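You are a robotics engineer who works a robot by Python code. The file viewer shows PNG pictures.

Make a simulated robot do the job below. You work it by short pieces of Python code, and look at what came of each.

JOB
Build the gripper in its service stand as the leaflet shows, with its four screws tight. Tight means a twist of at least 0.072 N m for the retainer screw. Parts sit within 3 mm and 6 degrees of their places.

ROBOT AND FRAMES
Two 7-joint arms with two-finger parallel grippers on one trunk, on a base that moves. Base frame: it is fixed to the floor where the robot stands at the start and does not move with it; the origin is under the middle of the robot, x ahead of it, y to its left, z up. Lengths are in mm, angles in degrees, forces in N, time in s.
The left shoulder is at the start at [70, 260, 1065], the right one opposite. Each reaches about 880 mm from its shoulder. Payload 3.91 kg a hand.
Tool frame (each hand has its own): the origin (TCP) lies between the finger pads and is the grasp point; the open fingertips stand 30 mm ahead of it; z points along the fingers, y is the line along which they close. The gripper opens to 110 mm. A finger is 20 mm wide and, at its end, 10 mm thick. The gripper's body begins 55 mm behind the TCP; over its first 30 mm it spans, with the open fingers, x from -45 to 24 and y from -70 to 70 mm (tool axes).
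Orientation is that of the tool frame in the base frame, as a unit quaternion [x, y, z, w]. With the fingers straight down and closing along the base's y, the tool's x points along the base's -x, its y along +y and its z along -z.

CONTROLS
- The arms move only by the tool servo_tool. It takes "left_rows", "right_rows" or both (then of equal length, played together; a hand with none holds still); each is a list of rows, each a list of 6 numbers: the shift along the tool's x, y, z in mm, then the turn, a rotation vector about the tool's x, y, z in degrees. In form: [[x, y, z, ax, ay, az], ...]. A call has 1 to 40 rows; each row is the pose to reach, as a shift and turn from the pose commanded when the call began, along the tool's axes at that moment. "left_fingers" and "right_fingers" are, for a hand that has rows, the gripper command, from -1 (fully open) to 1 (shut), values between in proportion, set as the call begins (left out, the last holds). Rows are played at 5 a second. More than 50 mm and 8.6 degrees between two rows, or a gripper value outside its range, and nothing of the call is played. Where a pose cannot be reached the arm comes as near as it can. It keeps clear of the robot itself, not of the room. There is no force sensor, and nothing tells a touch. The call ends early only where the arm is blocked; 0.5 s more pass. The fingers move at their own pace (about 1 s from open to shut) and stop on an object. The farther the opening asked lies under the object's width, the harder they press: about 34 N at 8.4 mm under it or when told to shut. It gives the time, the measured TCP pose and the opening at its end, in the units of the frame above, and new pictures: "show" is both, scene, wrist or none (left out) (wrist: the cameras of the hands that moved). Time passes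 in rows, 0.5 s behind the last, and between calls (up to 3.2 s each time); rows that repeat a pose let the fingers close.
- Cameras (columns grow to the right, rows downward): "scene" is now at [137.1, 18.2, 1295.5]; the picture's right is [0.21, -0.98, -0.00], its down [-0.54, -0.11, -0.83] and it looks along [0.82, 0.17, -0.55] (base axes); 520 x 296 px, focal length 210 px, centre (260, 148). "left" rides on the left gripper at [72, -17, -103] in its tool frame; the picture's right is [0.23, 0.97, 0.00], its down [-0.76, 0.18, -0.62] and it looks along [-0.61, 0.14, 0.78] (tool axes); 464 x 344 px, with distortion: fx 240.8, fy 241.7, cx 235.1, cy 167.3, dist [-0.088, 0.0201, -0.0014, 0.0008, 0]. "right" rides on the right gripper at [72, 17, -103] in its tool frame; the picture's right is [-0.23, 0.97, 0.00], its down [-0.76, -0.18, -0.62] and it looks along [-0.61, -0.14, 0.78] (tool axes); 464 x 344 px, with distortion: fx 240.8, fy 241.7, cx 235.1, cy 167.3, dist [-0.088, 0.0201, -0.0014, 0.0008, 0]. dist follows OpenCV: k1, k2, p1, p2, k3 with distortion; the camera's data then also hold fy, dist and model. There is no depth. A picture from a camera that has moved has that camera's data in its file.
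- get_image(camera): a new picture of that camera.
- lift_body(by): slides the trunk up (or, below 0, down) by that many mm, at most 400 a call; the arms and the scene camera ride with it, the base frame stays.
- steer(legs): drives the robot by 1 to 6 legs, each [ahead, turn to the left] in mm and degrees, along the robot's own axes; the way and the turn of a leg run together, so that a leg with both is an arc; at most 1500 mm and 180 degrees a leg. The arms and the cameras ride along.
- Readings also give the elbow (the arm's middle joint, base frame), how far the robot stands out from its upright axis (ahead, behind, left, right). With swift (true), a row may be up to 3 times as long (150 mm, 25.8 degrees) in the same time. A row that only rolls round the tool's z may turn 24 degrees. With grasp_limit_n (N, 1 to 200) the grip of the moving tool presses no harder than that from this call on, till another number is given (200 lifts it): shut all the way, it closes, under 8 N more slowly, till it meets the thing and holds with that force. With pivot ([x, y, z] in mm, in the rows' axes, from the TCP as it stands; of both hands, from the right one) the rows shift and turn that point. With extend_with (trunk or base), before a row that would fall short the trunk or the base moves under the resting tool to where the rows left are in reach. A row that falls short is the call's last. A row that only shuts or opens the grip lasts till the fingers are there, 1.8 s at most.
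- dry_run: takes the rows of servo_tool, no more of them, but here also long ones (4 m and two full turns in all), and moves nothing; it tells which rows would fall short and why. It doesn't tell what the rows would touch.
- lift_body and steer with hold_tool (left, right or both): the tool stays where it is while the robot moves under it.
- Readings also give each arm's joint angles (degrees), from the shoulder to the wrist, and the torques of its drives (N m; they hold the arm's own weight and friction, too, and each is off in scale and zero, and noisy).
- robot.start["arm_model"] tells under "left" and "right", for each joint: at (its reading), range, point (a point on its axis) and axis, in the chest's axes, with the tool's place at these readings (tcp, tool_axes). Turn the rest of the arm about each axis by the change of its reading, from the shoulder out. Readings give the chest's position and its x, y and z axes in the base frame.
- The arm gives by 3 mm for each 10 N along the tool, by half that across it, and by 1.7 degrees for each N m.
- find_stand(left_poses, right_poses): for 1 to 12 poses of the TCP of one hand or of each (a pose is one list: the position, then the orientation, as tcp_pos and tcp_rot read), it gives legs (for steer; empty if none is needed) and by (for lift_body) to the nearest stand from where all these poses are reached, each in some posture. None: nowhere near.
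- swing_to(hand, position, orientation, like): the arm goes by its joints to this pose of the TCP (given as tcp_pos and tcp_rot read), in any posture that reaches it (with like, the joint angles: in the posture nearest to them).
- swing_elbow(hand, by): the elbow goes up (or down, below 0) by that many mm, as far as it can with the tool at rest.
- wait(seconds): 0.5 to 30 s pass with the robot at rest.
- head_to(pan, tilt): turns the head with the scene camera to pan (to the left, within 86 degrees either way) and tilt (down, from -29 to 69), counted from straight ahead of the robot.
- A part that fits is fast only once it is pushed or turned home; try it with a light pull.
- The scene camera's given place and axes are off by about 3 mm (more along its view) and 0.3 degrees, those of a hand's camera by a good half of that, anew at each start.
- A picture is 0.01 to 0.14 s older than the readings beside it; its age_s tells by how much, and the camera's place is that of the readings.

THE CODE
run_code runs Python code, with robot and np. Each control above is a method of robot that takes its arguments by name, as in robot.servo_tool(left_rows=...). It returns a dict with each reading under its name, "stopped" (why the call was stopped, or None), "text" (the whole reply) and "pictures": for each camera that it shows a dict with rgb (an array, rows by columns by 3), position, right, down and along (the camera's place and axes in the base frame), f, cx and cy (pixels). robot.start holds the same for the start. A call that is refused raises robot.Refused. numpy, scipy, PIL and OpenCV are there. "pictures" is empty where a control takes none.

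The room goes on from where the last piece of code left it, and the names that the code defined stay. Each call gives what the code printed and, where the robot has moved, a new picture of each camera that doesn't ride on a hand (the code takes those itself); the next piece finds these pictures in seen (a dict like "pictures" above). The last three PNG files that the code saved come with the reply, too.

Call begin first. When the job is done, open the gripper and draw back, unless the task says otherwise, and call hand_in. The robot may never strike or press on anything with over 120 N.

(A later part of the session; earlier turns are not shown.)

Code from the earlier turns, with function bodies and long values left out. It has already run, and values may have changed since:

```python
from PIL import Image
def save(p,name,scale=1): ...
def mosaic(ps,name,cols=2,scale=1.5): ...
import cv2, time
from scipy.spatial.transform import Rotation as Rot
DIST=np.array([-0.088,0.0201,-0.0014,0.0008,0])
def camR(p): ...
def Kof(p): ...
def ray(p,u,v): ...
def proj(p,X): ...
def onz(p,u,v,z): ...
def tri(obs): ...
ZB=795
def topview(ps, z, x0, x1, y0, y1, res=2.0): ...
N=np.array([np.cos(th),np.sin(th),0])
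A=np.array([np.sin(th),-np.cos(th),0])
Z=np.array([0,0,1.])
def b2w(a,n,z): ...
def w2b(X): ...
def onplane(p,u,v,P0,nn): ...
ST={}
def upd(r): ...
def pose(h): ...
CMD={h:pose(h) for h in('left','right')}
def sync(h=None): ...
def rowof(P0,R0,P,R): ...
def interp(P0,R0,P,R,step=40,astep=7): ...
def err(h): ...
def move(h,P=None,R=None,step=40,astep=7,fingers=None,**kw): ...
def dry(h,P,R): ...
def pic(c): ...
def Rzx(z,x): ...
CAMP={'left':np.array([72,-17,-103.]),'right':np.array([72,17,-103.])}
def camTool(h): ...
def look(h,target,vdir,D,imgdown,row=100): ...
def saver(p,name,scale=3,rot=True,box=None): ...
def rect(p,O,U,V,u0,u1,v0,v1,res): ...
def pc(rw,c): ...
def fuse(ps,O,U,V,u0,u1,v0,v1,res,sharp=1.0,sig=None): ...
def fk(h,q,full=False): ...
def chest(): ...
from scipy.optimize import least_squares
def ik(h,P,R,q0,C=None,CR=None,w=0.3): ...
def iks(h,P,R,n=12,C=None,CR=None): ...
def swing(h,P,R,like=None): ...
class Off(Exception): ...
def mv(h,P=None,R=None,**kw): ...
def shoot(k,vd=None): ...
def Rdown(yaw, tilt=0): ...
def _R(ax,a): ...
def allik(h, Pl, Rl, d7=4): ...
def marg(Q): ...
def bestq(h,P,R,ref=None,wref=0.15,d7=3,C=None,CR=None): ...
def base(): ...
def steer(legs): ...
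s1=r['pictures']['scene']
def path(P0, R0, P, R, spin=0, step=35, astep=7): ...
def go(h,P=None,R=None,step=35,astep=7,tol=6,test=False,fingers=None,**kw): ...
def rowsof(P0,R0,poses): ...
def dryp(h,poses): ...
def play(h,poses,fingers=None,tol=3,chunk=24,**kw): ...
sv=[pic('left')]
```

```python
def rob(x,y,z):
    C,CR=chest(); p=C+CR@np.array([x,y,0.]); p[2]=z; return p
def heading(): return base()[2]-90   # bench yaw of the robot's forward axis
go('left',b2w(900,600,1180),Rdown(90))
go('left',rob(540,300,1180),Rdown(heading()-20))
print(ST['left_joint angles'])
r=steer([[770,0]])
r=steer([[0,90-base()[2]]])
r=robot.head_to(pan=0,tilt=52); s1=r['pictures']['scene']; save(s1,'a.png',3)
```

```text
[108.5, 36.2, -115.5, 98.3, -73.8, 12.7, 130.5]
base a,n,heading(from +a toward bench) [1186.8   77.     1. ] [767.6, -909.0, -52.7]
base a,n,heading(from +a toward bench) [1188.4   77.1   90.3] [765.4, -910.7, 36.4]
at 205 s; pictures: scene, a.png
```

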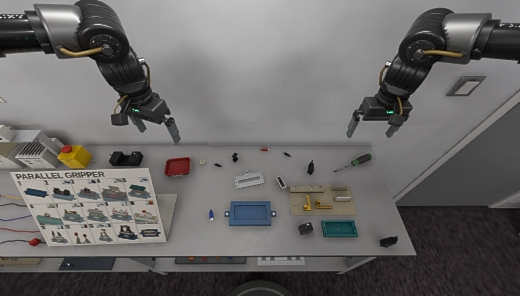

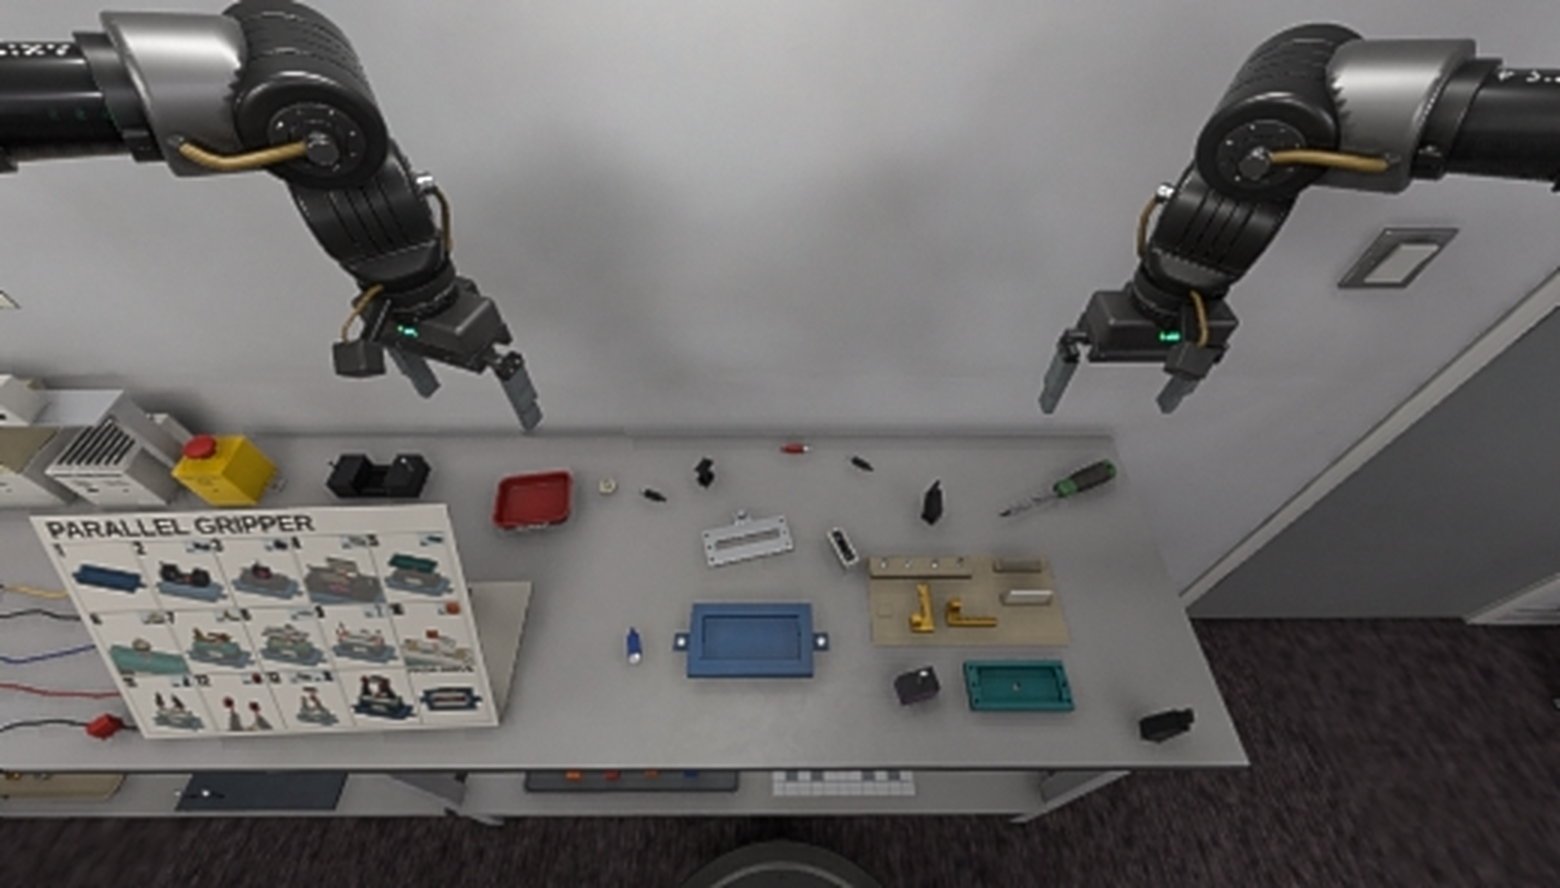

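```python
def snap(h,w=0.5):
    if w: upd(robot.wait(seconds=w))
    p=pic(h); p['tcp']=pose(h); p['cmd']=(CMD[h][0].copy(),CMD[h][1].copy()); p['q']=np.array(ST[h+'_joint angles']); p['chest']=chest(); p['h']=h; p['w']=ST[h+'_width']
    return p
r=upd(robot.lift_body(by=-60)); sync()
SV={}
for nm,(a,n,z) in dict(tray=(1450,590,960),teal=(1450,470,960),stand=(1160,520,960)).items():
    print(nm,go('right',b2w(a,n,z),Rdown(0),test=True))
go('right',b2w(1450,590,960),Rdown(0)); SV['tray']=snap('right'); print(ST['right_joint angles'])
go('right',b2w(1450,450,950),Rdown(0)); SV['teal']=snap('right'); print(ST['right_joint angles'])
saver(SV['tray'],'a.png',3.4,box=(0,0,464,230)); saver(SV['teal'],'b.png',3.4,box=(0,0,464,230))
```

```text
tray every row is in reach
teal every row is in reach
stand right hand would fall short: row 8, 9, 10, 11, 12 (row 8: joint 5, 7 at its end (1 is at the shoulder); short by 12.0 mm and 0.0 degrees; another posture of the arm reaches the last pose; with extend_with the robot looks for a place from which the rows are in reach)
[90.9, 32.6, -119.0, 98.1, -61.6, -3.0, 154.9]
[76.6, 42.2, -103.9, 125.6, -76.7, -21.2, 172.4]
at 210 s; pictures: scene, a.png, b.png
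```

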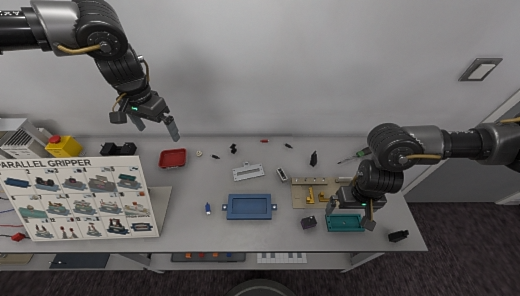

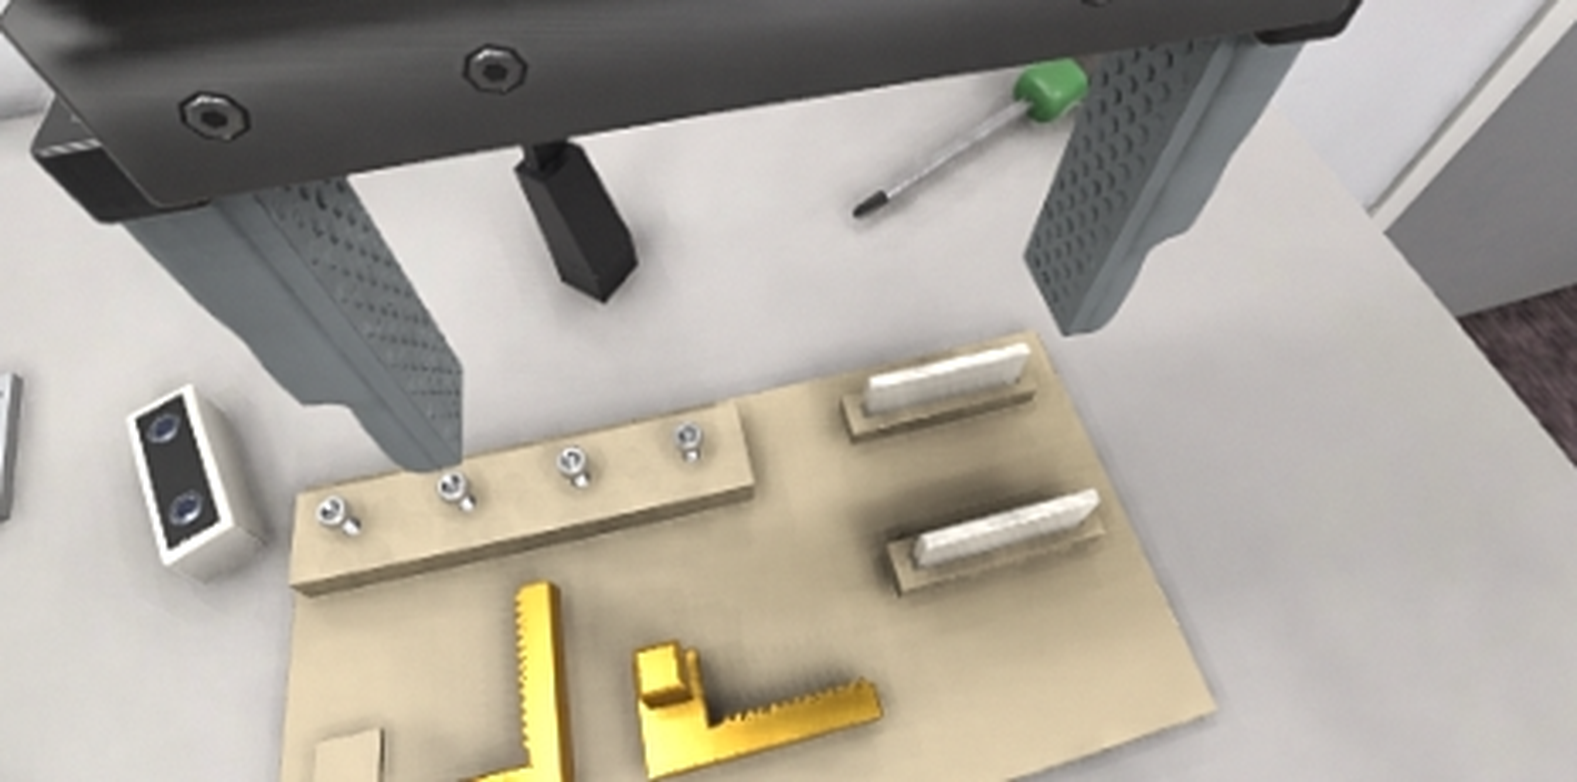

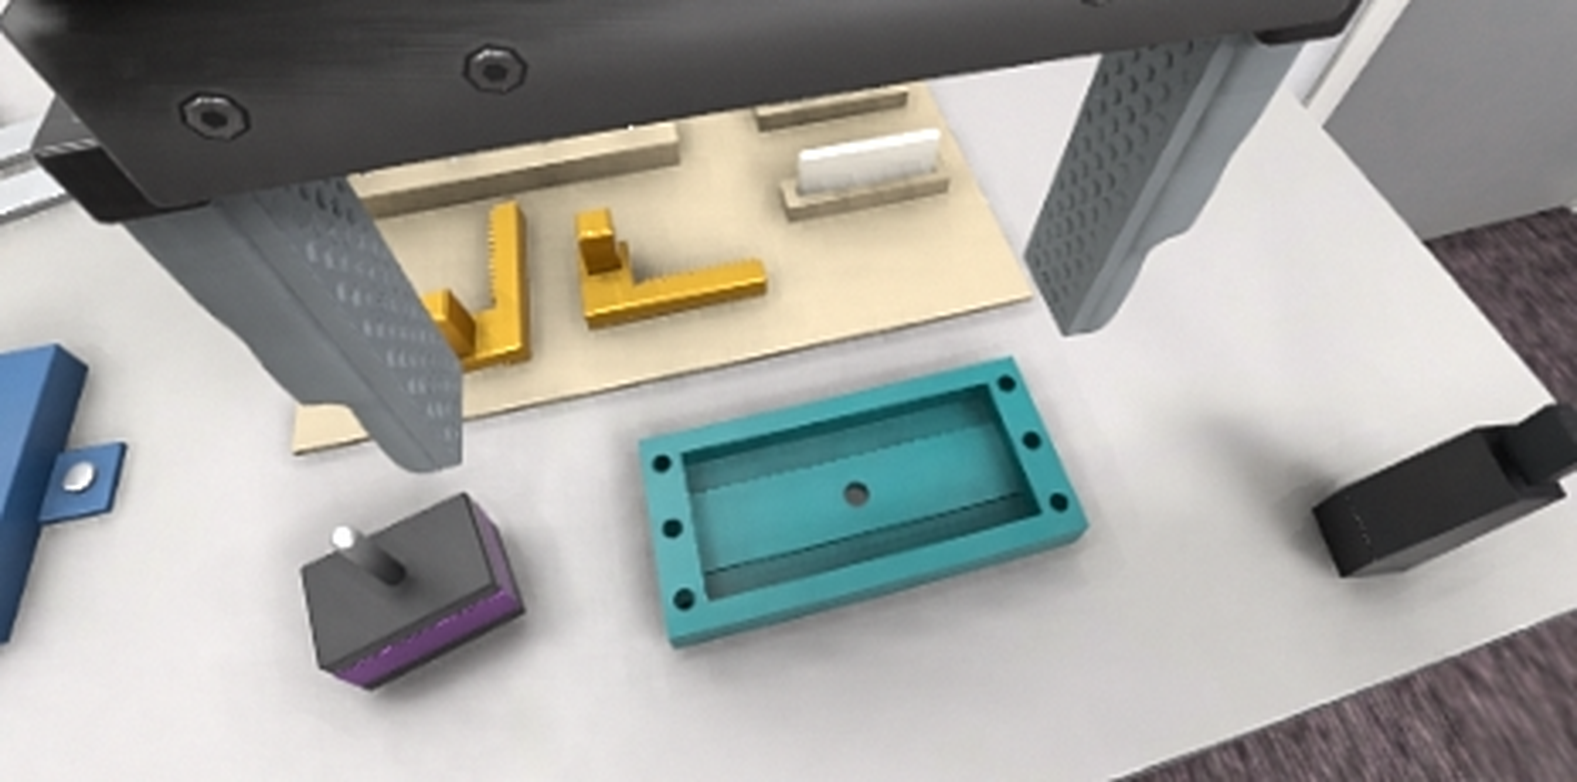

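```python
def unr(x,y,s=3.4,W=464,H=230): return W-0.5-x/s,H-0.5-y/s   # from rotated, scaled view to pixel
hp=[unr(*q) for q in [(661,463),(671,527),(683,599),(1006,384),(1031,440),(1058,502)]]
H0=np.array([onz(SV['teal'],u,v,ZB+14) for u,v in hp]); print(w2b(H0))
TC=H0.mean(0)
CAL=[]
plan=[(0,0,0,905),(20,10,0,940),(45,0,0,905),(90,0,0,905),(90,15,5,960),(135,0,0,905),(180,0,0,905),(180,-10,10,950),(225,0,0,905),(180,0,0,905),(135,-15,-8,930),(90,0,0,905),(90,0,-12,915),(45,0,12,920),(20,0,0,905)]
for yaw,dx,tilt,z in plan:
    R=Rdown(yaw,tilt); P=TC.copy(); P[2]=z
    P=P+Rdown(yaw)[:,0]*(-15+dx)-R[:,2]*[1,1,0]*(z-810)
    try: go('right',P,R)
    except Off: continue
    CAL.append(snap('right',1.0))
print(len(CAL))
mosaic([{'rgb':p['rgb'][:230]} for p in CAL],'a.png',4,0.85)
```

```text
[[1422.86  479.23  809.  ]
 [1422.84  459.23  809.  ]
 [1422.99  438.61  809.  ]
 [1536.63  479.75  809.  ]
 [1536.85  459.77  809.  ]
 [1536.93  439.45  809.  ]]
15
at 248 s; pictures: scene, a.png
```

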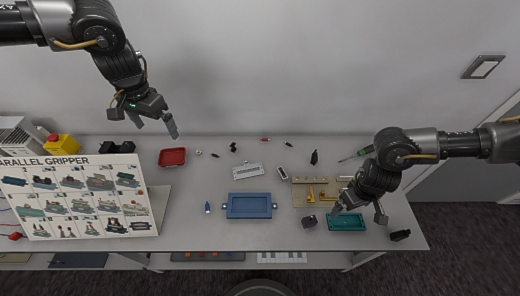

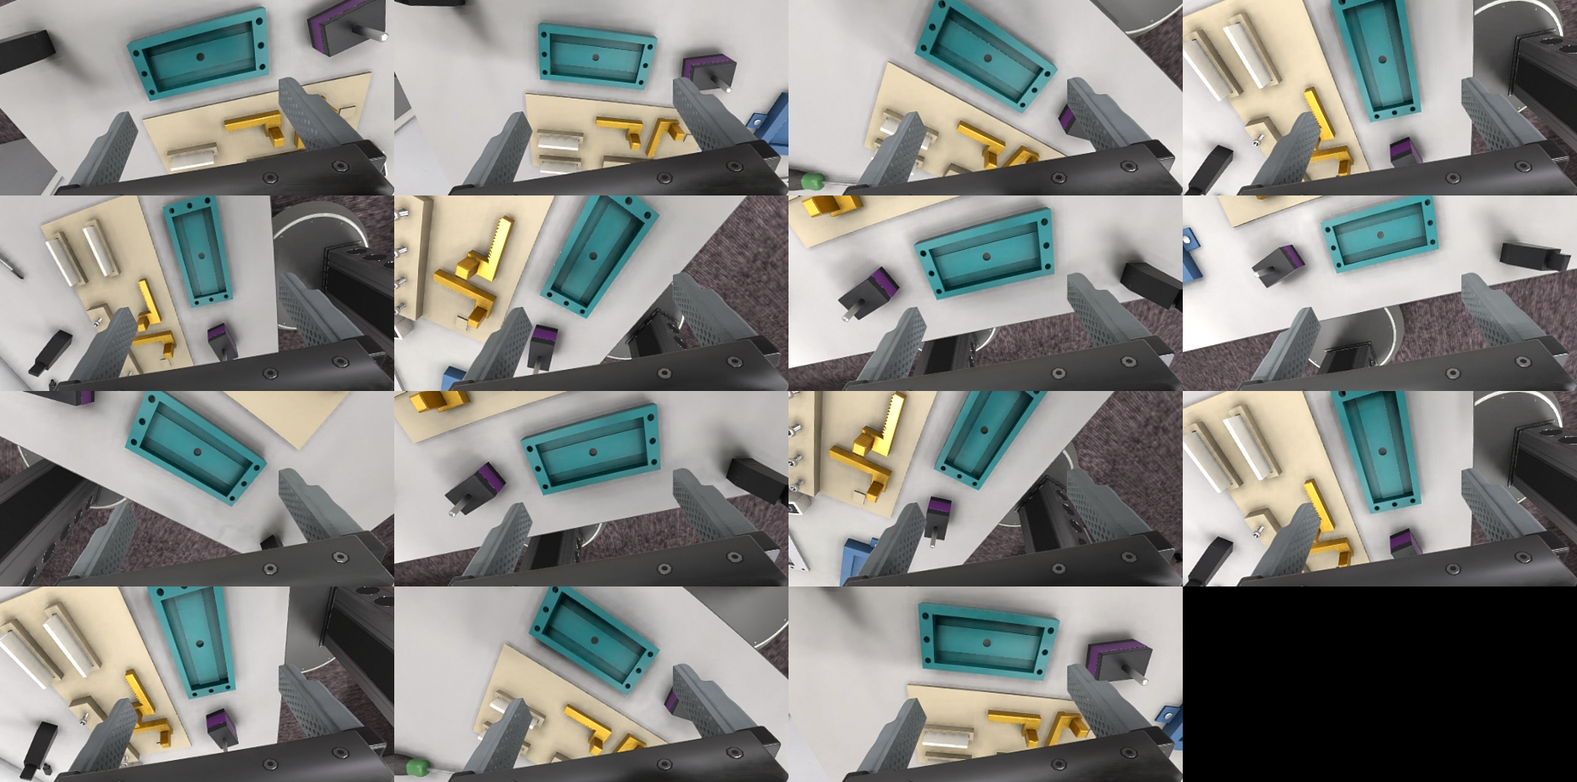

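```python
def blob(p,u,v,r,dark=True,ch=1,it=4):
    g=p['rgb'].astype(float); g=g[...,ch] if ch is not None else g.mean(-1)
    if not dark: g=255-g
    Hh,Ww=g.shape
    if u<r+2 or v<r+2 or u>Ww-r-3 or v>Hh-r-3: return None
    gs=cv2.GaussianBlur(g,(0,0),r*0.4)
    R_=int(r*1.3); u0,v0=int(round(u)),int(round(v))
    sub=gs[max(0,v0-R_):v0+R_+1,max(0,u0-R_):u0+R_+1]; j,i=np.unravel_index(sub.argmin(),sub.shape)
    u,v=max(0,u0-R_)+i,max(0,v0-R_)+j
    yy,xx=np.mgrid[:Hh,:Ww]
    for _ in range(it):
        d=np.hypot(xx-u,yy-v); m=d<r*1.35; ring=(d>=r*1.3)&(d<r*1.7)
        bg=np.median(g[ring]); lo=np.percentile(g[d<r*0.7],70)
        if bg-lo<12: return None
        w=np.clip((bg-g[m])/(bg-lo)-0.25,0,0.5)
        u,v=(w*xx[m]).sum()/w.sum(),(w*yy[m]).sum()/w.sum()
    return np.array([u,v])
OBS=[]
for i,p in enumerate(CAL):
    uv=proj(p,H0); D=np.linalg.norm(H0-p['position'],axis=1)
    for j in range(6):
        b=blob(p,*uv[j],2.7*241/D[j])
        if b is not None: OBS.append((i,j,b)); 
print(len(OBS), np.array([b-proj(CAL[i],H0[j])[0] for i,j,b in OBS]).std(0))
KK=np.array([[240.8,0,235.1],[0,241.7,167.3],[0,0,1]])
def projc(Xc):
    x=Xc[...,0]/Xc[...,2]; y=Xc[...,1]/Xc[...,2]; r2=x*x+y*y; k=1+DIST[0]*r2+DIST[1]*r2*r2
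    xd=x*k+2*DIST[2]*x*y+DIST[3]*(r2+2*x*x); yd=y*k+DIST[2]*(r2+2*y*y)+2*DIST[3]*x*y
    return np.stack([240.8*xd+235.1,241.7*yd+167.3],-1)
def nomR(h):
    s=1 if h=='left' else -1
    return camR(dict(right=[0.23*s,0.97,0],down=[-0.76,0.18*s,-0.62],along=[-0.61,0.14*s,0.78]))
def toolsrc(p,src):
    h=p['h']
    if src=='cmd': return p['cmd']
    if src=='tcp': return p['tcp']
    if src=='fk':
        P,R=fk(h,p['q']); C,CR=p['chest']; return C+CR@P,CR@R
    if src=='cam':
        R=camR(p)@nomR(h).T; return p['position']-R@CAMP[h],R
    if src=='avg':
        a=toolsrc(p,'tcp'); b=toolsrc(p,'cam')
        return (a[0]+b[0])/2, Rot.from_matrix([a[1],b[1]]).mean().as_matrix()
for p in CAL:
    s=''
    for src in('tcp','cam','fk'):
        P,R=toolsrc(p,src); s+=' %s %s %s'%(src,np.round(w2b(P-p['cmd'][0]),1),np.round(w2b(np.degrees(Rot.from_matrix(R@p['cmd'][1].T).as_rotvec())),2))
    print(s)
def fitHE(CAL,OBS,H0,src):
    h=CAL[0]['h']; T=[toolsrc(p,src) for p in CAL]
    def f(x):
        cp=CAMP[h]+x[:3]; cR=nomR(h)@Rot.from_rotvec(np.radians(x[3:6])).as_matrix(); X=H0+x[6:].reshape(-1,3)
        return np.concatenate([projc((X[j]-T[i][0]-T[i][1]@cp)@(T[i][1]@cR))-b for i,j,b in OBS]+[x[:3]*0.1,x[3:6]*0.5])
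    s=least_squares(f,np.zeros(6+H0.size),loss='soft_l1'); return s
for src in('cmd','tcp','cam','fk','avg'):
    s=fitHE(CAL,OBS,H0,src); print(src,'rms',np.sqrt((s.fun[:-6]**2).mean()).round(2),s.x[:6],w2b((H0+s.x[6:].reshape(-1,3)).mean(0)))
```

```text
75 [0.94 1.87]
 tcp [ 3.2  1.8 -1.6] [-0.07  0.14  0.06] cam [ 2.5  0.3 -0.1] [-0.14  0.02  0.17] fk [ 5.1  1.5 -1.6] [-0.03 -0.05 -0.11]
 tcp [ 1.8  1.2 -1.4] [ 0.11 -0.02 -0.25] cam [ 1.4  0.3 -0.8] [-0.11 -0.01 -0.09] fk [ 2.5  0.7 -2. ] [-0.    0.08 -0.18]
 tcp [ 0.8 -0.1 -1.5] [-0.34 -0.03  0.1 ] cam [ 0.8  0.8 -0.7] [-0.18 -0.13  0.17] fk [ 0.3  1.1 -0.2] [-0.31 -0.01  0.04]
 tcp [ 1.   0.9 -2.1] [ 0.05 -0.1  -0.05] cam [ 1.  -0.5 -0.4] [ 0.09 -0.24 -0.01] fk [ 0.7 -0.6 -1.1] [-0.05 -0.24 -0.26]
 tcp [ 2.5 -1.9 -0.8] [-0.22 -0.13 -0.26] cam [ 2.7 -0.5 -0.5] [-0.09 -0.28 -0.21] fk [ 2.6 -1.6 -2.2] [-0.16 -0.24 -0.2 ]
 tcp [1.8 0.2 0.7] [ 0.01 -0.16 -0.02] cam [1.9 0.4 0.6] [-0.03 -0.26  0.26] fk [1.2 1.  0.7] [-0.1  -0.23 -0.01]
 tcp [ 1.  -0.3 -1.6] [-0.04 -0.11 -0.05] cam [1.9 0.6 0.2] [ 0.06  0.18 -0.1 ] fk [ 1.9  0.1 -1.8] [-0.03 -0.01 -0.05]
 tcp [ 0.9  0.9 -1.2] [-0.17  0.16 -0.03] cam [0.3 0.1 0.4] [ 0.08  0.17 -0.01] fk [-0.2  1.5 -0.7] [-0.02  0.2  -0.07]
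 tcp [-0.3  1.1 -2.3] [-0.11 -0.12  0.1 ] cam [ 1.5  0.6 -0.4] [0.02 0.14 0.16] fk [ 0.7  1.1 -0.4] [0.06 0.08 0.1 ]
 tcp [ 1.3  1.2 -0.2] [ 0.04  0.11 -0.08] cam [1.1 0.6 0.5] [ 0.13  0.16 -0.06] fk [0.5 1.8 1. ] [ 0.22  0.09 -0.21]
 tcp [-0.1  1.8 -2.1] [-0.2  -0.16  0.1 ] cam [ 0.9  0.9 -0.9] [ 0.01 -0.12  0.16] fk [ 0.5  0.5 -0.5] [-0.08 -0.18  0.06]
 tcp [ 1.2  0.6 -2. ] [-0.15  0.05 -0.15] cam [ 2.5 -0.5 -0.3] [-0.03 -0.18 -0.08] fk [ 2.9  0.3 -2.9] [-0.08 -0.05 -0.21]
 tcp [ 2.9  1.2 -3. ] [-0.12 -0.09 -0.09] cam [ 3.1 -0.3 -0.9] [-0.01 -0.17  0.1 ] fk [ 2.1 -1.1 -2.4] [-0.21 -0.07  0.05]
 tcp [1.2 0.6 0.1] [-0.08 -0.11  0.05] cam [ 1.9 -0.2 -0.1] [-0.07 -0.19  0.1 ] fk [2.5 0.4 0.2] [-0.11 -0.15 -0.13]
 tcp [-0.2  2.   0. ] [-0.11  0.02 -0.2 ] cam [0.8 0.  0.8] [-0.11  0.06 -0.06] fk [-0.   2.5  1. ] [ 0.02  0.12 -0.26]
cmd rms 0.85 [-4.33 -4.84  1.22  1.03  1.86 -3.24] [1479.33  457.72  816.84]
tcp rms 0.68 [ 1.74 -1.46  0.26 -0.41 -0.33  0.46] [1480.53  458.53  812.43]
cam rms 0.49 [-0.33 -5.07  1.27  0.05  0.94 -0.36] [1480.64  457.91  814.57]
fk rms 0.87 [ 3.82 -1.45 -8.12 -0.69 -0.6   1.55] [1480.64  458.58  818.42]
avg rms 0.36 [ 0.42 -3.51  1.83 -0.17  0.38 -0.  ] [1480.59  458.19  813.37]
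at 248 s; pictures: none, as the robot has not moved
```

```python
plan=[(20,-5,28,0,900),(20,0,0,22,905),(20,0,0,-22,905),(20,0,-22,0,925),(90,-20,25,0,915),(90,-15,0,20,915),(90,-15,0,-20,915),(180,0,25,0,905),(180,0,0,20,905),(180,0,0,-20,905),(180,0,-20,0,925),(135,-15,15,0,930),(90,-20,0,0,930),(45,-15,0,0,930)]
for yaw,dx,tilt,roll,z in plan:
    R=Rdown(yaw,tilt)@Rot.from_euler('x',roll,degrees=True).as_matrix(); P=TC.copy(); P[2]=812
    P=P-R[:,2]*(z+20-812)+R[:,0]*(-5-dx)
    try: go('right',P,R)
    except Off: continue
    CAL.append(snap('right',1.0))
print(len(CAL))
def detect(CAL,H0,camf):
    OBS=[]
    for i,p in enumerate(CAL):
        q=camf(p); uv=proj(q,H0); D=np.linalg.norm(H0-q['position'],axis=1)
        for j in range(len(H0)):
            b=blob(p,*uv[j],2.7*241/D[j])
            if b is not None and np.linalg.norm(b-uv[j])<5 and b[1]<175: OBS.append((i,j,b))
    return OBS
H0[:,2]=812; H0+=b2w(0.7,-1.3,0)
OBS=detect(CAL,H0,lambda p:p); print(len(OBS))
CTs={'right':[], 'left':[]}
def ctof(p): P,R=p['tcp']; return np.r_[R.T@(p['position']-P),np.degrees(Rot.from_matrix(nomR(p['h']).T@R.T@camR(p)).as_rotvec())]
X=np.array([ctof(p) for p in CAL]); print(X.mean(0),X.std(0))
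CTM={'right':X.mean(0)}
def tool(p):
    h=p['h']; c=CTM[h]; cR=nomR(h)@Rot.from_rotvec(np.radians(c[3:])).as_matrix()
    R2=camR(p)@cR.T; P1,R1=p['tcp']; R=Rot.from_matrix([R1,R2]).mean().as_matrix()
    P2=p['position']-R@c[:3]
    return 0.4*P1+0.6*P2,R
def fitHE2(CAL,OBS,H0):
    h=CAL[0]['h']; T=[tool(p) for p in CAL]; n=len(CAL)
    I=np.array([o[0] for o in OBS]); J=np.array([o[1] for o in OBS]); B=np.array([o[2] for o in OBS])
    TP=np.array([t[0] for t in T]); TR=np.array([t[1] for t in T])
    def f(x):
        cp=CTM[h][:3]+x[:3]; cR=nomR(h)@Rot.from_rotvec(np.radians(CTM[h][3:]+x[3:6])).as_matrix(); X=H0+x[6:6+H0.size].reshape(-1,3)
        d=x[6+H0.size:].reshape(n,6); R=Rot.from_rotvec(np.radians(d[:,3:])).as_matrix()@TR; C=TP+d[:,:3]+R@cp; Rc=R@cR
        Xc=np.einsum('ni,nij->nj',X[J]-C[I],Rc[I])
        return np.concatenate([((projc(Xc)-B)/0.15).ravel(),x[:3]/2.0,x[3:6]/0.2,(d[:,:3]/0.4).ravel(),(d[:,3:]/0.07).ravel()])
    s=least_squares(f,np.zeros(6+H0.size+6*n),loss='soft_l1',f_scale=2)
    cov=np.linalg.inv(s.jac.T@s.jac)
    return s,np.sqrt(np.diag(cov))
s,sd=fitHE2(CAL,OBS,H0); print(s.x[:6],sd[:6]); print(w2b(H0+s.x[6:24].reshape(-1,3)),sd[6:9]); print('px rms',np.sqrt((s.fun[:2*len(OBS)]**2).mean())*0.15, s.x[24:].reshape(-1,6).std(0))
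```

```text
NOT REACHED: right hand would fall short: row 6 (row 6: joint 5, 7 at its end (1 is at the shoulder); short by 10.0 mm and 5.0 degrees; the last pose is in reach with the trunk moved by -50.0 mm; with extend_with the robot looks for a place from which the rows are in reach)
28
152
[  72.38   17.58 -103.78    0.06   -0.03   -0.15] [1.11 0.98 0.88 0.09 0.09 0.06]
[ 0.51 -2.05 -1.53 -0.16  0.04 -0.06] [0.41 0.34 0.94 0.07 0.1  0.13]
[[1424.45  477.67  814.39]
 [1424.57  457.69  814.3 ]
 [1424.68  437.7   814.32]
 [1536.4   478.57  814.43]
 [1536.56  458.56  814.44]
 [1536.71  438.56  814.42]] [0.19 0.28 0.37]
px rms 0.04938154891982762 [0.28 0.37 0.35 0.02 0.01 0.03]
at 290 s; pictures: scene
```

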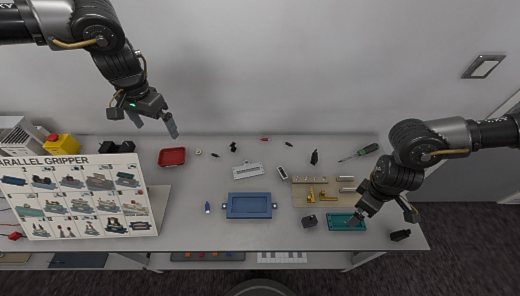

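```python
HE={'right':(CTM['right'][:3]+s.x[:3],nomR('right')@Rot.from_rotvec(np.radians(CTM['right'][3:]+s.x[3:6])).as_matrix())}
TEALH=H0+s.x[6:24].reshape(-1,3)
def setcam(p,P,R):
    cp,cR=HE[p['h']]; Rc=R@cR
    p['T']=(P,R); p['position']=P+R@cp; p['right'],p['down'],p['along']=Rc.T; return p
def fix(p):
    if 'raw' not in p:
        p['raw']={k:p[k] for k in('position','right','down','along')}; p['T0']=tool(p)
    return setcam(p,*p['T0'])
_snap0=snap
def snap(h,w=0.6):
    p=_snap0(h,w)
    return fix(p) if h in HE else p
for p in CAL: fix(p)
for p in SV.values(): fix(p)
from PIL import ImageDraw
def ortho(p,z,a0,a1,n0,n1,res=0.15,grid=10,gain=1.0,gamma=1.0):
    im=rect(p,b2w(0,0,z),A,N,a0,a1,n0,n1,res)
    if gain!=1 or gamma!=1: im=np.clip(255*(im/255.)**gamma*gain,0,255).astype(np.uint8)
    im=Image.fromarray(im); d=ImageDraw.Draw(im)
    if grid:
        for a in np.arange(np.ceil(a0/grid)*grid,a1,grid):
            x=(a-a0)/res; d.line([x,0,x,8],fill=(255,0,0)); d.text((x-10,9),'%d'%a,fill=(255,0,0))
            for n in np.arange(np.ceil(n0/grid)*grid,n1,grid):
                y=(n1-n)/res; d.ellipse([x-1,y-1,x+1,y+1],fill=(255,0,0))
        for n in np.arange(np.ceil(n0/grid)*grid,n1,grid):
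            y=(n1-n)/res; d.text((2,y-5),'%d'%n,fill=(255,0,0))
    return im
def cat(ims,name,cols=2):
    ims=[Image.fromarray(i) if isinstance(i,np.ndarray) else i for i in ims]
    w=max(i.width for i in ims); h=max(i.height for i in ims); rows=(len(ims)+cols-1)//cols
    M=Image.new('RGB',(w*min(cols,len(ims)),h*rows))
    for k,i in enumerate(ims): M.paste(i,((k%cols)*w,(k//cols)*h))
    M.save(name)
cat([ortho(CAL[0],814.4,1405,1555,420,500,0.2),ortho(CAL[6],814.4,1405,1555,420,500,0.2),ortho(CAL[0],800,1405,1555,420,500,0.2),ortho(CAL[6],800,1405,1555,420,500,0.2)],'a.png')
go('right',b2w(1480,500,1000),Rdown(45))
r=upd(robot.lift_body(by=70)); sync()
go('right',rob(520,-330,1150),Rdown(45))
r=steer([[0,-90]])
r=steer([[-260,0]])
r=steer([[0,90-base()[2]]])
```

```text
base a,n,heading(from +a toward bench) [1187.5   78.4    0.4] [767.7, -909.4, -53.3]
base a,n,heading(from +a toward bench) [928.2  74.7   0.5] [606.9, -701.3, -52.8]
base a,n,heading(from +a toward bench) [928.   76.   90.2] [610.6, -701.5, 36.7]
at 306 s; pictures: scene, a.png
```

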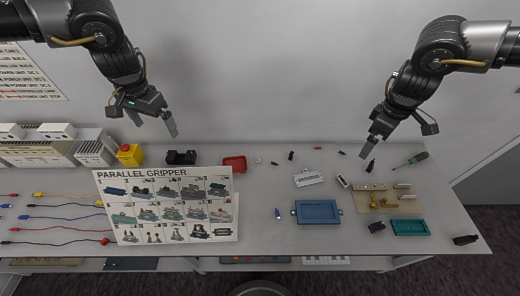

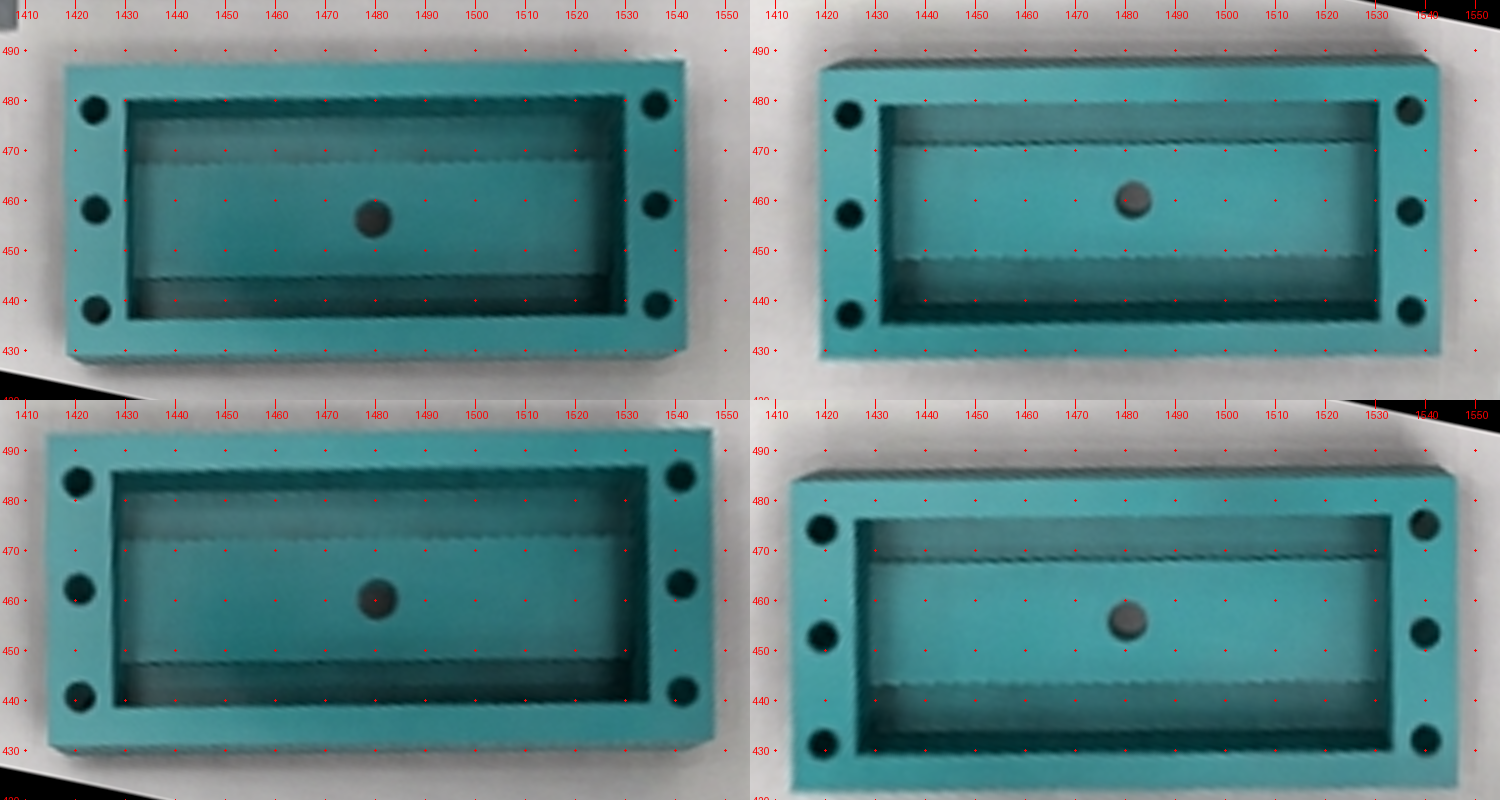

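```python
ZB=800.0
r=upd(robot.lift_body(by=-50)); sync()
def view(h,a,n,zt,yaw,hz,dx=-10,tilt=0):
    R=Rdown(yaw,tilt); go(h,b2w(a,n,zt)-R[:,2]*hz+R[:,0]*dx,R); return snap(h)
pt=view('right',1480,458,814,45,110)
uv=proj(pt,TEALH); print([np.round(w2b(onz(pt,*blob(pt,*uv[j],3),814.4)-TEALH[j]),1) for j in range(6) if blob(pt,*uv[j],3) is not None])
go('right',b2w(1300,500,980),Rdown(90))
STV=[view('right',1162,518,818,180,100),view('right',1162,518,818,90,130,dx=-25),view('right',1162,518,818,30,100)]
print(ST['right_joint angles'])
cat([ortho(p,818,1050,1270,455,585,0.28) for p in STV],'a.png')
```

```text
[array([-0.9,  1.1,  0. ]), array([-0.9,  1.1,  0.1]), array([-0.9,  1. ,  0.1]), array([-0.6,  1.1, -0. ]), array([-0.6,  1.1, -0. ]), array([-0.5,  1.1, -0. ])]
[76.4, 33.0, -105.9, 104.7, -70.0, -16.7, 130.4]
at 323 s; pictures: scene, a.png
```

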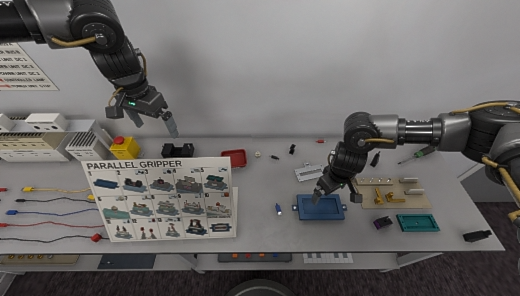

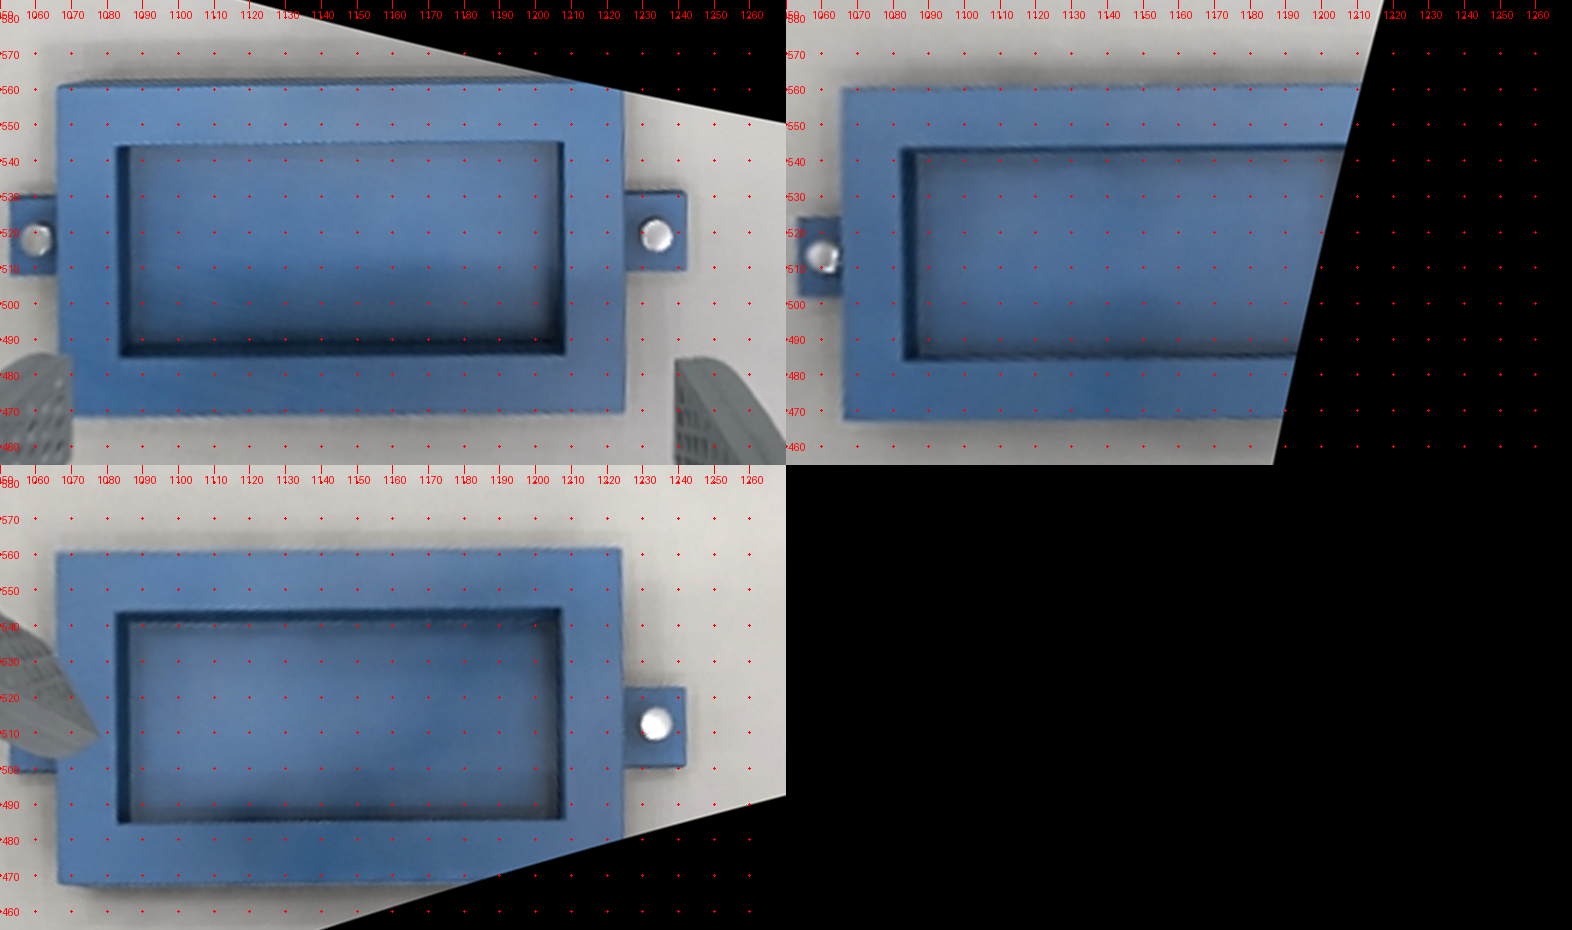

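```python
from scipy.ndimage import map_coordinates, gaussian_filter
from scipy.spatial import ConvexHull
B2W=np.array([A,N,Z]).T
def frame(a,n,z,yaw,rx=0,ry=0):  # part frame in world; yaw about z from the bench's a axis
    return b2w(a,n,z), B2W@Rot.from_euler('z',yaw,degrees=True).as_matrix()@Rot.from_euler('xy',[rx,ry],degrees=True).as_matrix()
def loop(pts): pts=np.array(pts,float); return [(pts[i],pts[(i+1)%len(pts)]) for i in range(len(pts))]
def rectE(lx,ly,z,cx=0,cy=0): return loop([(cx-lx/2,cy-ly/2,z),(cx+lx/2,cy-ly/2,z),(cx+lx/2,cy+ly/2,z),(cx-lx/2,cy+ly/2,z)])
def circE(d,z,cx=0,cy=0,n=16):
    t=np.arange(n)*2*np.pi/n; r=d/2*(1+0.33*(np.pi/n)**2); return loop(np.c_[cx+r*np.cos(t),cy+r*np.sin(t),np.full(n,z)])
def vertE(lx,ly,z0,z1,cx=0,cy=0): return [(np.array([cx+i*lx/2,cy+j*ly/2,z0]),np.array([cx+i*lx/2,cy+j*ly/2,z1])) for i in(-1,1) for j in(-1,1)]
def boxV(lx,ly,z0,z1,cx=0,cy=0): return np.array([(cx+i*lx/2,cy+j*ly/2,z) for i in(-1,1) for j in(-1,1) for z in(z0,z1)],float)
def cylV(d,z0,z1,cx=0,cy=0,n=16):
    t=np.arange(n)*2*np.pi/n; return np.array([(cx+d/2*np.cos(a),cy+d/2*np.sin(a),z) for a in t for z in(z0,z1)])
def silE(d,z0,z1,F,cam,cx=0,cy=0):
    c=F[1].T@(cam-F[0])-[cx,cy,0]; L=np.hypot(c[0],c[1]); 
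    if L<d*0.6: return []
    a0=np.arctan2(c[1],c[0]); b=np.arccos(d/2/L)
    return [(np.array([cx+d/2*np.cos(a),cy+d/2*np.sin(a),z0]),np.array([cx+d/2*np.cos(a),cy+d/2*np.sin(a),z1])) for a in(a0-b,a0+b)]
def xf(F,X): return np.array(X,float)@F[1].T+F[0]
def handocc(p,h=None):
    F=p['T']; w=p['w']/2; o=[]
    for s in(-1,1):
        o.append(xf(F,[(x,s*y,z) for x in(-11.3,11.3) for y,z in[(w-0.8,31),(w+11,31),(w+20,5),(w+24,-55),(w-0.8,-55)]]))
    o.append(xf(F,boxV(71,150,-85,-53,cx=-9)))
    return o
def hidden(cam,X,occ):
    hid=np.zeros(len(X),bool); D=X-cam
    for V in occ:
        eq=ConvexHull(V).equations; num=-(eq[:,:3]@cam+eq[:,3]+0.12); den=D@eq[:,:3].T
        with np.errstate(divide='ignore',invalid='ignore'): t=num/den
        t0=np.where(den<0,t,0).max(1); t1=np.where(den>0,t,1).min(1)
        hid|=(np.maximum(t0,0)<np.minimum(t1,1))&~((den==0)&(num<0)).any(1)
    return hid
def camof(p,d=None):
    C=np.array(p['position']); Rc=np.array([p['right'],p['down'],p['along']]).T
    if d is not None: C=C+d[:3]; Rc=Rot.from_rotvec(np.radians(d[3:])).as_matrix()@Rc
    return C,Rc
def prep(p,gam):
    k='g%g'%gam
    if k not in p: p[k]=[gaussian_filter(255*(p['rgb'][...,c]/255.)**gam,0.5) for c in range(3)]
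    return p[k]
def efit(model,x0,ps,free,prior=None,rngs=(4,2.5,1.5,1.2),bundle=False,gam=1.0,thr=3.0,sp=1.5,verbose=True,occx=None,hand=True):
    # model(x,p)->(segments world (n,2,3), occluders)
    x=dict(x0); dp=np.zeros((len(ps),6)); prior=prior or {}
    for rng in rngs:
        M=[]
        for k,p in enumerate(ps):
            S,occ=model(x,p); S=np.array(S); C,Rc=camof(p,dp[k]); uv=projc((S-C)@Rc); L=np.linalg.norm(uv[:,1]-uv[:,0],axis=1)
            I=[];T=[]
            for i,l in enumerate(L):
                if l<6: I.append(i);T.append(0.5)
                else:
                    n=int(min(l-3,400)/sp)+1; I+=[i]*n; T+=list(np.linspace(1.5/l,1-1.5/l,n))
            I=np.array(I);T=np.array(T); X=S[I,0]+(S[I,1]-S[I,0])*T[:,None]
            Xc=(X-C)@Rc; u=projc(Xc); d=S[I,1]-S[I,0]; d/=np.linalg.norm(d,axis=1)[:,None]+1e-9
            tg=projc(Xc+0.1*d@Rc)-u; tg/=np.linalg.norm(tg,axis=1)[:,None]+1e-9; nr=np.c_[-tg[:,1],tg[:,0]]
            ok=(Xc[:,2]>20)&(np.abs(Xc[:,:2]/Xc[:,2:]).max(1)<1.2)&(u[:,0]>4)&(u[:,0]<459)&(u[:,1]>4)&(u[:,1]<339)
            ok&=~hidden(C,X,list(occ)+(handocc(p) if hand else [])+list(occx or []))
            I,T,u,tg,nr=I[ok],T[ok],u[ok],tg[ok],nr[ok]
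            if len(I)==0: M.append((I,T,u,nr,np.zeros(0))); continue
            ss=np.arange(-rng-1,rng+1.01,0.25); G=prep(p,gam); g2=0
            tw=np.where(L[I]<6,0.4,1.2)[:,None]
            for c in range(3):
                pr=0
                for o in(-1,0,1):
                    q=u[:,None]+ss[None,:,None]*nr[:,None]+(o*tw*tg)[:,None]
                    pr=pr+map_coordinates(G[c],[q[...,1],q[...,0]],order=3,mode='nearest')/3
                g2=g2+(pr[:,4:]-pr[:,:-4])**2
            g=np.sqrt(g2/3); s2=ss[2:-2]
            pk=(g[:,1:-1]>=g[:,:-2])&(g[:,1:-1]>g[:,2:]); sc=np.where(pk,g[:,1:-1]*np.exp(-0.5*(s2[1:-1]/(rng*0.9))**2),0)
            j=sc.argmax(1)+1; ar=np.arange(len(j)); g0,g1,g2_=g[ar,j-1],g[ar,j],g[ar,j+1]
            off=s2[j]+0.25*0.5*(g0-g2_)/np.minimum(g0-2*g1+g2_,-1e-9); good=(sc.max(1)>0)&(g1>thr)
            M.append((I[good],T[good],(u+off[:,None]*nr)[good],nr[good],np.minimum(g1[good]/(4*thr),1)))
        def f(v):
            y=dict(x); y.update(zip(free,v)); out=[]
            for k,p in enumerate(ps):
                I,T,u,nr,w=M[k]
                if len(I)==0: continue
                S=np.array(model(y,p)[0]); C,Rc=camof(p,v[len(free)+6*k:len(free)+6*k+6] if bundle else None)
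                X=S[I,0]+(S[I,1]-S[I,0])*T[:,None]
                out.append(((projc((X-C)@Rc)-u)*nr).sum(1)*w/0.3)
            return np.concatenate(out)
        def pri(v):
            o=[(v[i]-x0[k])/prior.get(k,30) for i,k in enumerate(free)]
            if bundle: o+=list((v[len(free):].reshape(-1,6)/np.array([.4,.4,.4,.07,.07,.07])).ravel())
            return np.array(o)*3
        v=np.r_[[x[k] for k in free],dp.ravel() if bundle else []]
        for it in range(3):
            r=f(v); J=np.array([(f(v+0.02*e)-r)/0.02 for e in np.eye(len(v))]).T
            rp=pri(v); Jp=np.array([(pri(v+0.02*e)-rp)/0.02 for e in np.eye(len(v))]).T
            dv=np.zeros(len(v))
            for _ in range(8):
                W=1/(1+((r+J@dv)/(rng*0.8))**2)
                Hh=J.T@(J*W[:,None])+Jp.T@Jp; dv=-np.linalg.solve(Hh,J.T@(W*r)+Jp.T@rp)
            v=v+dv
            if np.abs(dv).max()<0.3: break
        x.update(zip(free,map(float,v)))
        if bundle: dp=v[len(free):].reshape(-1,6)
    r=f(v); sd=3*np.sqrt(np.diag(np.linalg.inv(Hh)))
    if verbose: print('n',len(r),'med px %.2f'%(np.median(np.abs(r))*0.3),' '.join('%s=%.2f±%.2f'%(k,x[k],sd[i]) for i,k in enumerate(free)))
    efit.dp=dp; efit.M=M; efit.med=np.median(np.abs(r))*0.3; efit.n=len(r)
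    return x
def overlay(p,S,occ=(),box=None,scale=4,gam=1.0,dp=None,pad=12,rot=True,hand=True,extra=None,maxw=780):
    S=np.array(S); C,Rc=camof(p,dp)
    X=np.concatenate([s[0]+(s[1]-s[0])*np.linspace(0,1,max(2,int(np.linalg.norm(s[1]-s[0])/0.9)))[:,None] for s in S])
    u=projc((X-C)@Rc); ok=~hidden(C,X,list(occ)+(handocc(p) if hand else []))
    if box is None: box=(max(0,int(u[:,0].min())-pad),max(0,int(u[:,1].min())-pad),min(464,int(u[:,0].max())+pad),min(235,int(u[:,1].max())+pad))
    if scale is None: scale=min(maxw/(box[2]-box[0]),maxw*0.75/(box[3]-box[1]))
    im=(255*(p['rgb'][box[1]:box[3],box[0]:box[2]]/255.)**gam).astype(np.uint8)
    im=Image.fromarray(im).resize((int(im.shape[1]*scale),int(im.shape[0]*scale)),Image.BICUBIC); d=ImageDraw.Draw(im)
    for (a,b) in (u[ok]-box[:2]+0.5)*scale: d.rectangle([a-0.5,b-0.5,a+0.5,b+0.5],fill=(255,0,0))
    if extra is not None:
        for (a,b) in (projc((np.array(extra)-C)@Rc)-box[:2]+0.5)*scale: d.rectangle([a-0.5,b-0.5,a+0.5,b+0.5],fill=(0,255,0))
    return im.rotate(180) if rot else im
def show(model,x,ps,name='a.png',gam=1.0,cols=2,dps=None,**kw):
    cat([overlay(p,*model(x,p),scale=None,gam=gam,dp=None if dps is None else dps[i],**kw) for i,p in enumerate(ps)],name,cols)
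def mk(fn):
    # fn(x,F,cam)->(edges,occluders) in the part frame; pose keys a,n,z,yaw,(rx,ry)
    def model(x,p):
        F=frame(x['a'],x['n'],x['z'],x['yaw'],x.get('rx',0),x.get('ry',0))
        E,O=fn(x,F,np.array(p['position']))
        return xf(F,E),[xf(F,o) for o in O]
    model.fn=fn
    return model
stand=mk(lambda x,F,c:(rectE(x['L'],x['W'],0)+rectE(x['l'],x['w'],0),[]))
xs=efit(stand,dict(a=1145.4,n=514.7,z=818,yaw=0.45,L=159,W=93.5,l=125.2,w=59),STV,['a','n','z','yaw','L','W','l','w'],bundle=True,rngs=(2,1.5,1))
print(efit.dp); show(stand,xs,STV[:2],dps=efit.dp)
```

```text
n 1665 med px 0.14 a=1145.22±0.36 n=514.73±0.28 z=817.60±1.14 yaw=0.48±0.06 L=159.48±0.85 W=93.05±0.48 l=125.90±0.67 w=59.80±0.31
[[ 0.09  0.07  0.41 -0.01  0.03  0.  ]
 [ 0.07  0.26 -0.65  0.01 -0.02 -0.02]
 [-0.16 -0.33  0.24 -0.03  0.01  0.01]]
at 323 s; pictures: a.png
```

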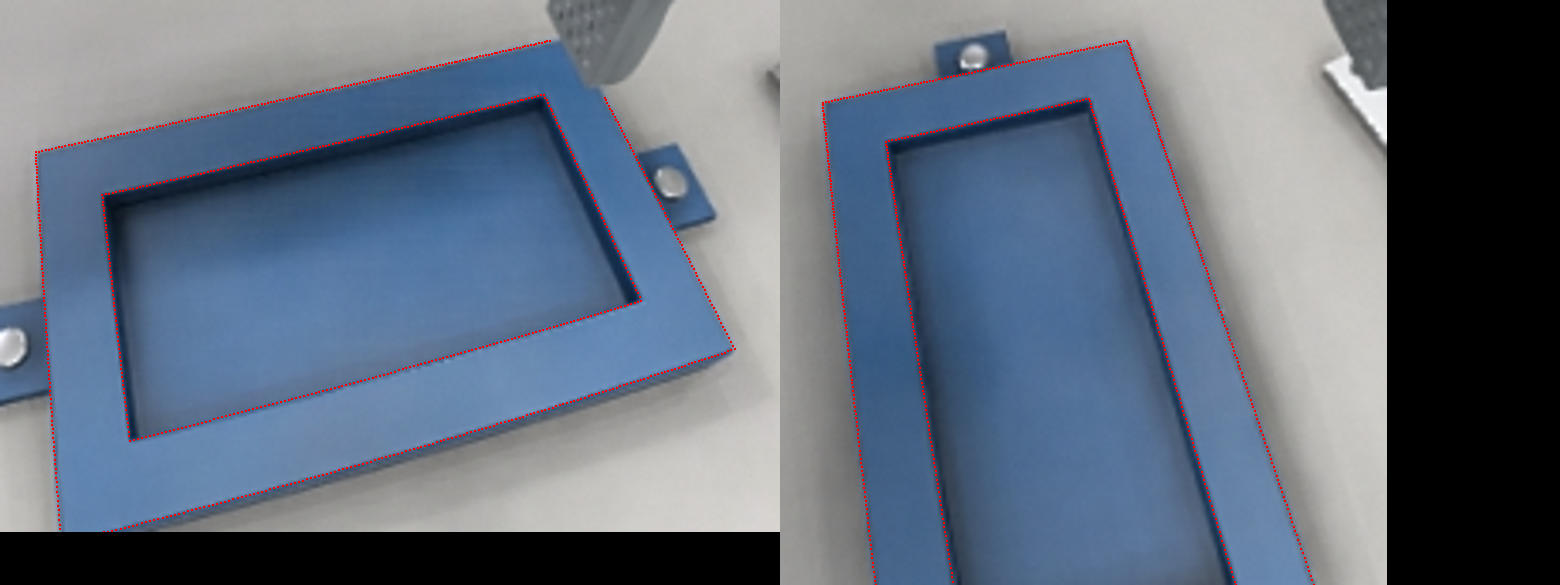

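```python
STAND=dict(xs)
def chestat(a,n,hd,z): return b2w(a,n,z), B2W@Rot.from_euler('z',hd,degrees=True).as_matrix()
def reach(h,basep,poses):
    C,CR=chestat(*basep); return [int(bestq(h,P,R,d7=5,C=C,CR=CR)[1]) for P,R in poses]
hp=[(b2w(545,765,z),Rdown(y)) for y in(90,270) for z in(850,950,1130)]
for hd in(130,150,165,180):
    for cz in(1300,1400): print(hd,cz,reach('right',(928,76,hd,cz),hp))
print(ST['chest position'],w2b(pose('left')[0]))
```

```text
130 1300 [-1, -1, -1, -1, -1, -1]
130 1400 [-1, -1, -1, -1, -1, -1]
150 1300 [29, 19, 5, 29, 18, 5]
150 1400 [-1, 29, 12, -1, 29, 12]
165 1300 [25, 18, 7, 25, 18, 7]
165 1400 [34, 25, 10, 29, 25, 10]
180 1300 [31, 17, -1, 31, 17, -1]
180 1400 [39, 31, 1, 39, 31, 1]
[609.3, -703.7, 1353.0] [ 629.89  617.8  1140.9 ]
at 323 s; pictures: none, as the robot has not moved
```

```python
go('right',b2w(1200,520,1000),Rdown(45))
r=upd(robot.lift_body(by=45)); sync()
go('right',rob(540,-360,1160),Rdown(45))
r=steer([[0,70]])
r=robot.head_to(pan=-45,tilt=52)
go('right',b2w(600,750,1150),Rdown(90))
print(ST['right_joint angles'],w2b(ST['right_elbow']))
HV=[snap('right')]
saver(HV[0],'a.png',3,box=(0,0,464,230))
```

```text
base a,n,heading(from +a toward bench) [927.5  75.7 159.7] [610.0, -701.0, 105.8]
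[111.1, 52.8, -125.7, 78.1, -74.5, 16.1, 93.2] [ 827.53  694.97 1467.2 ]
at 335 s; pictures: scene, a.png
```

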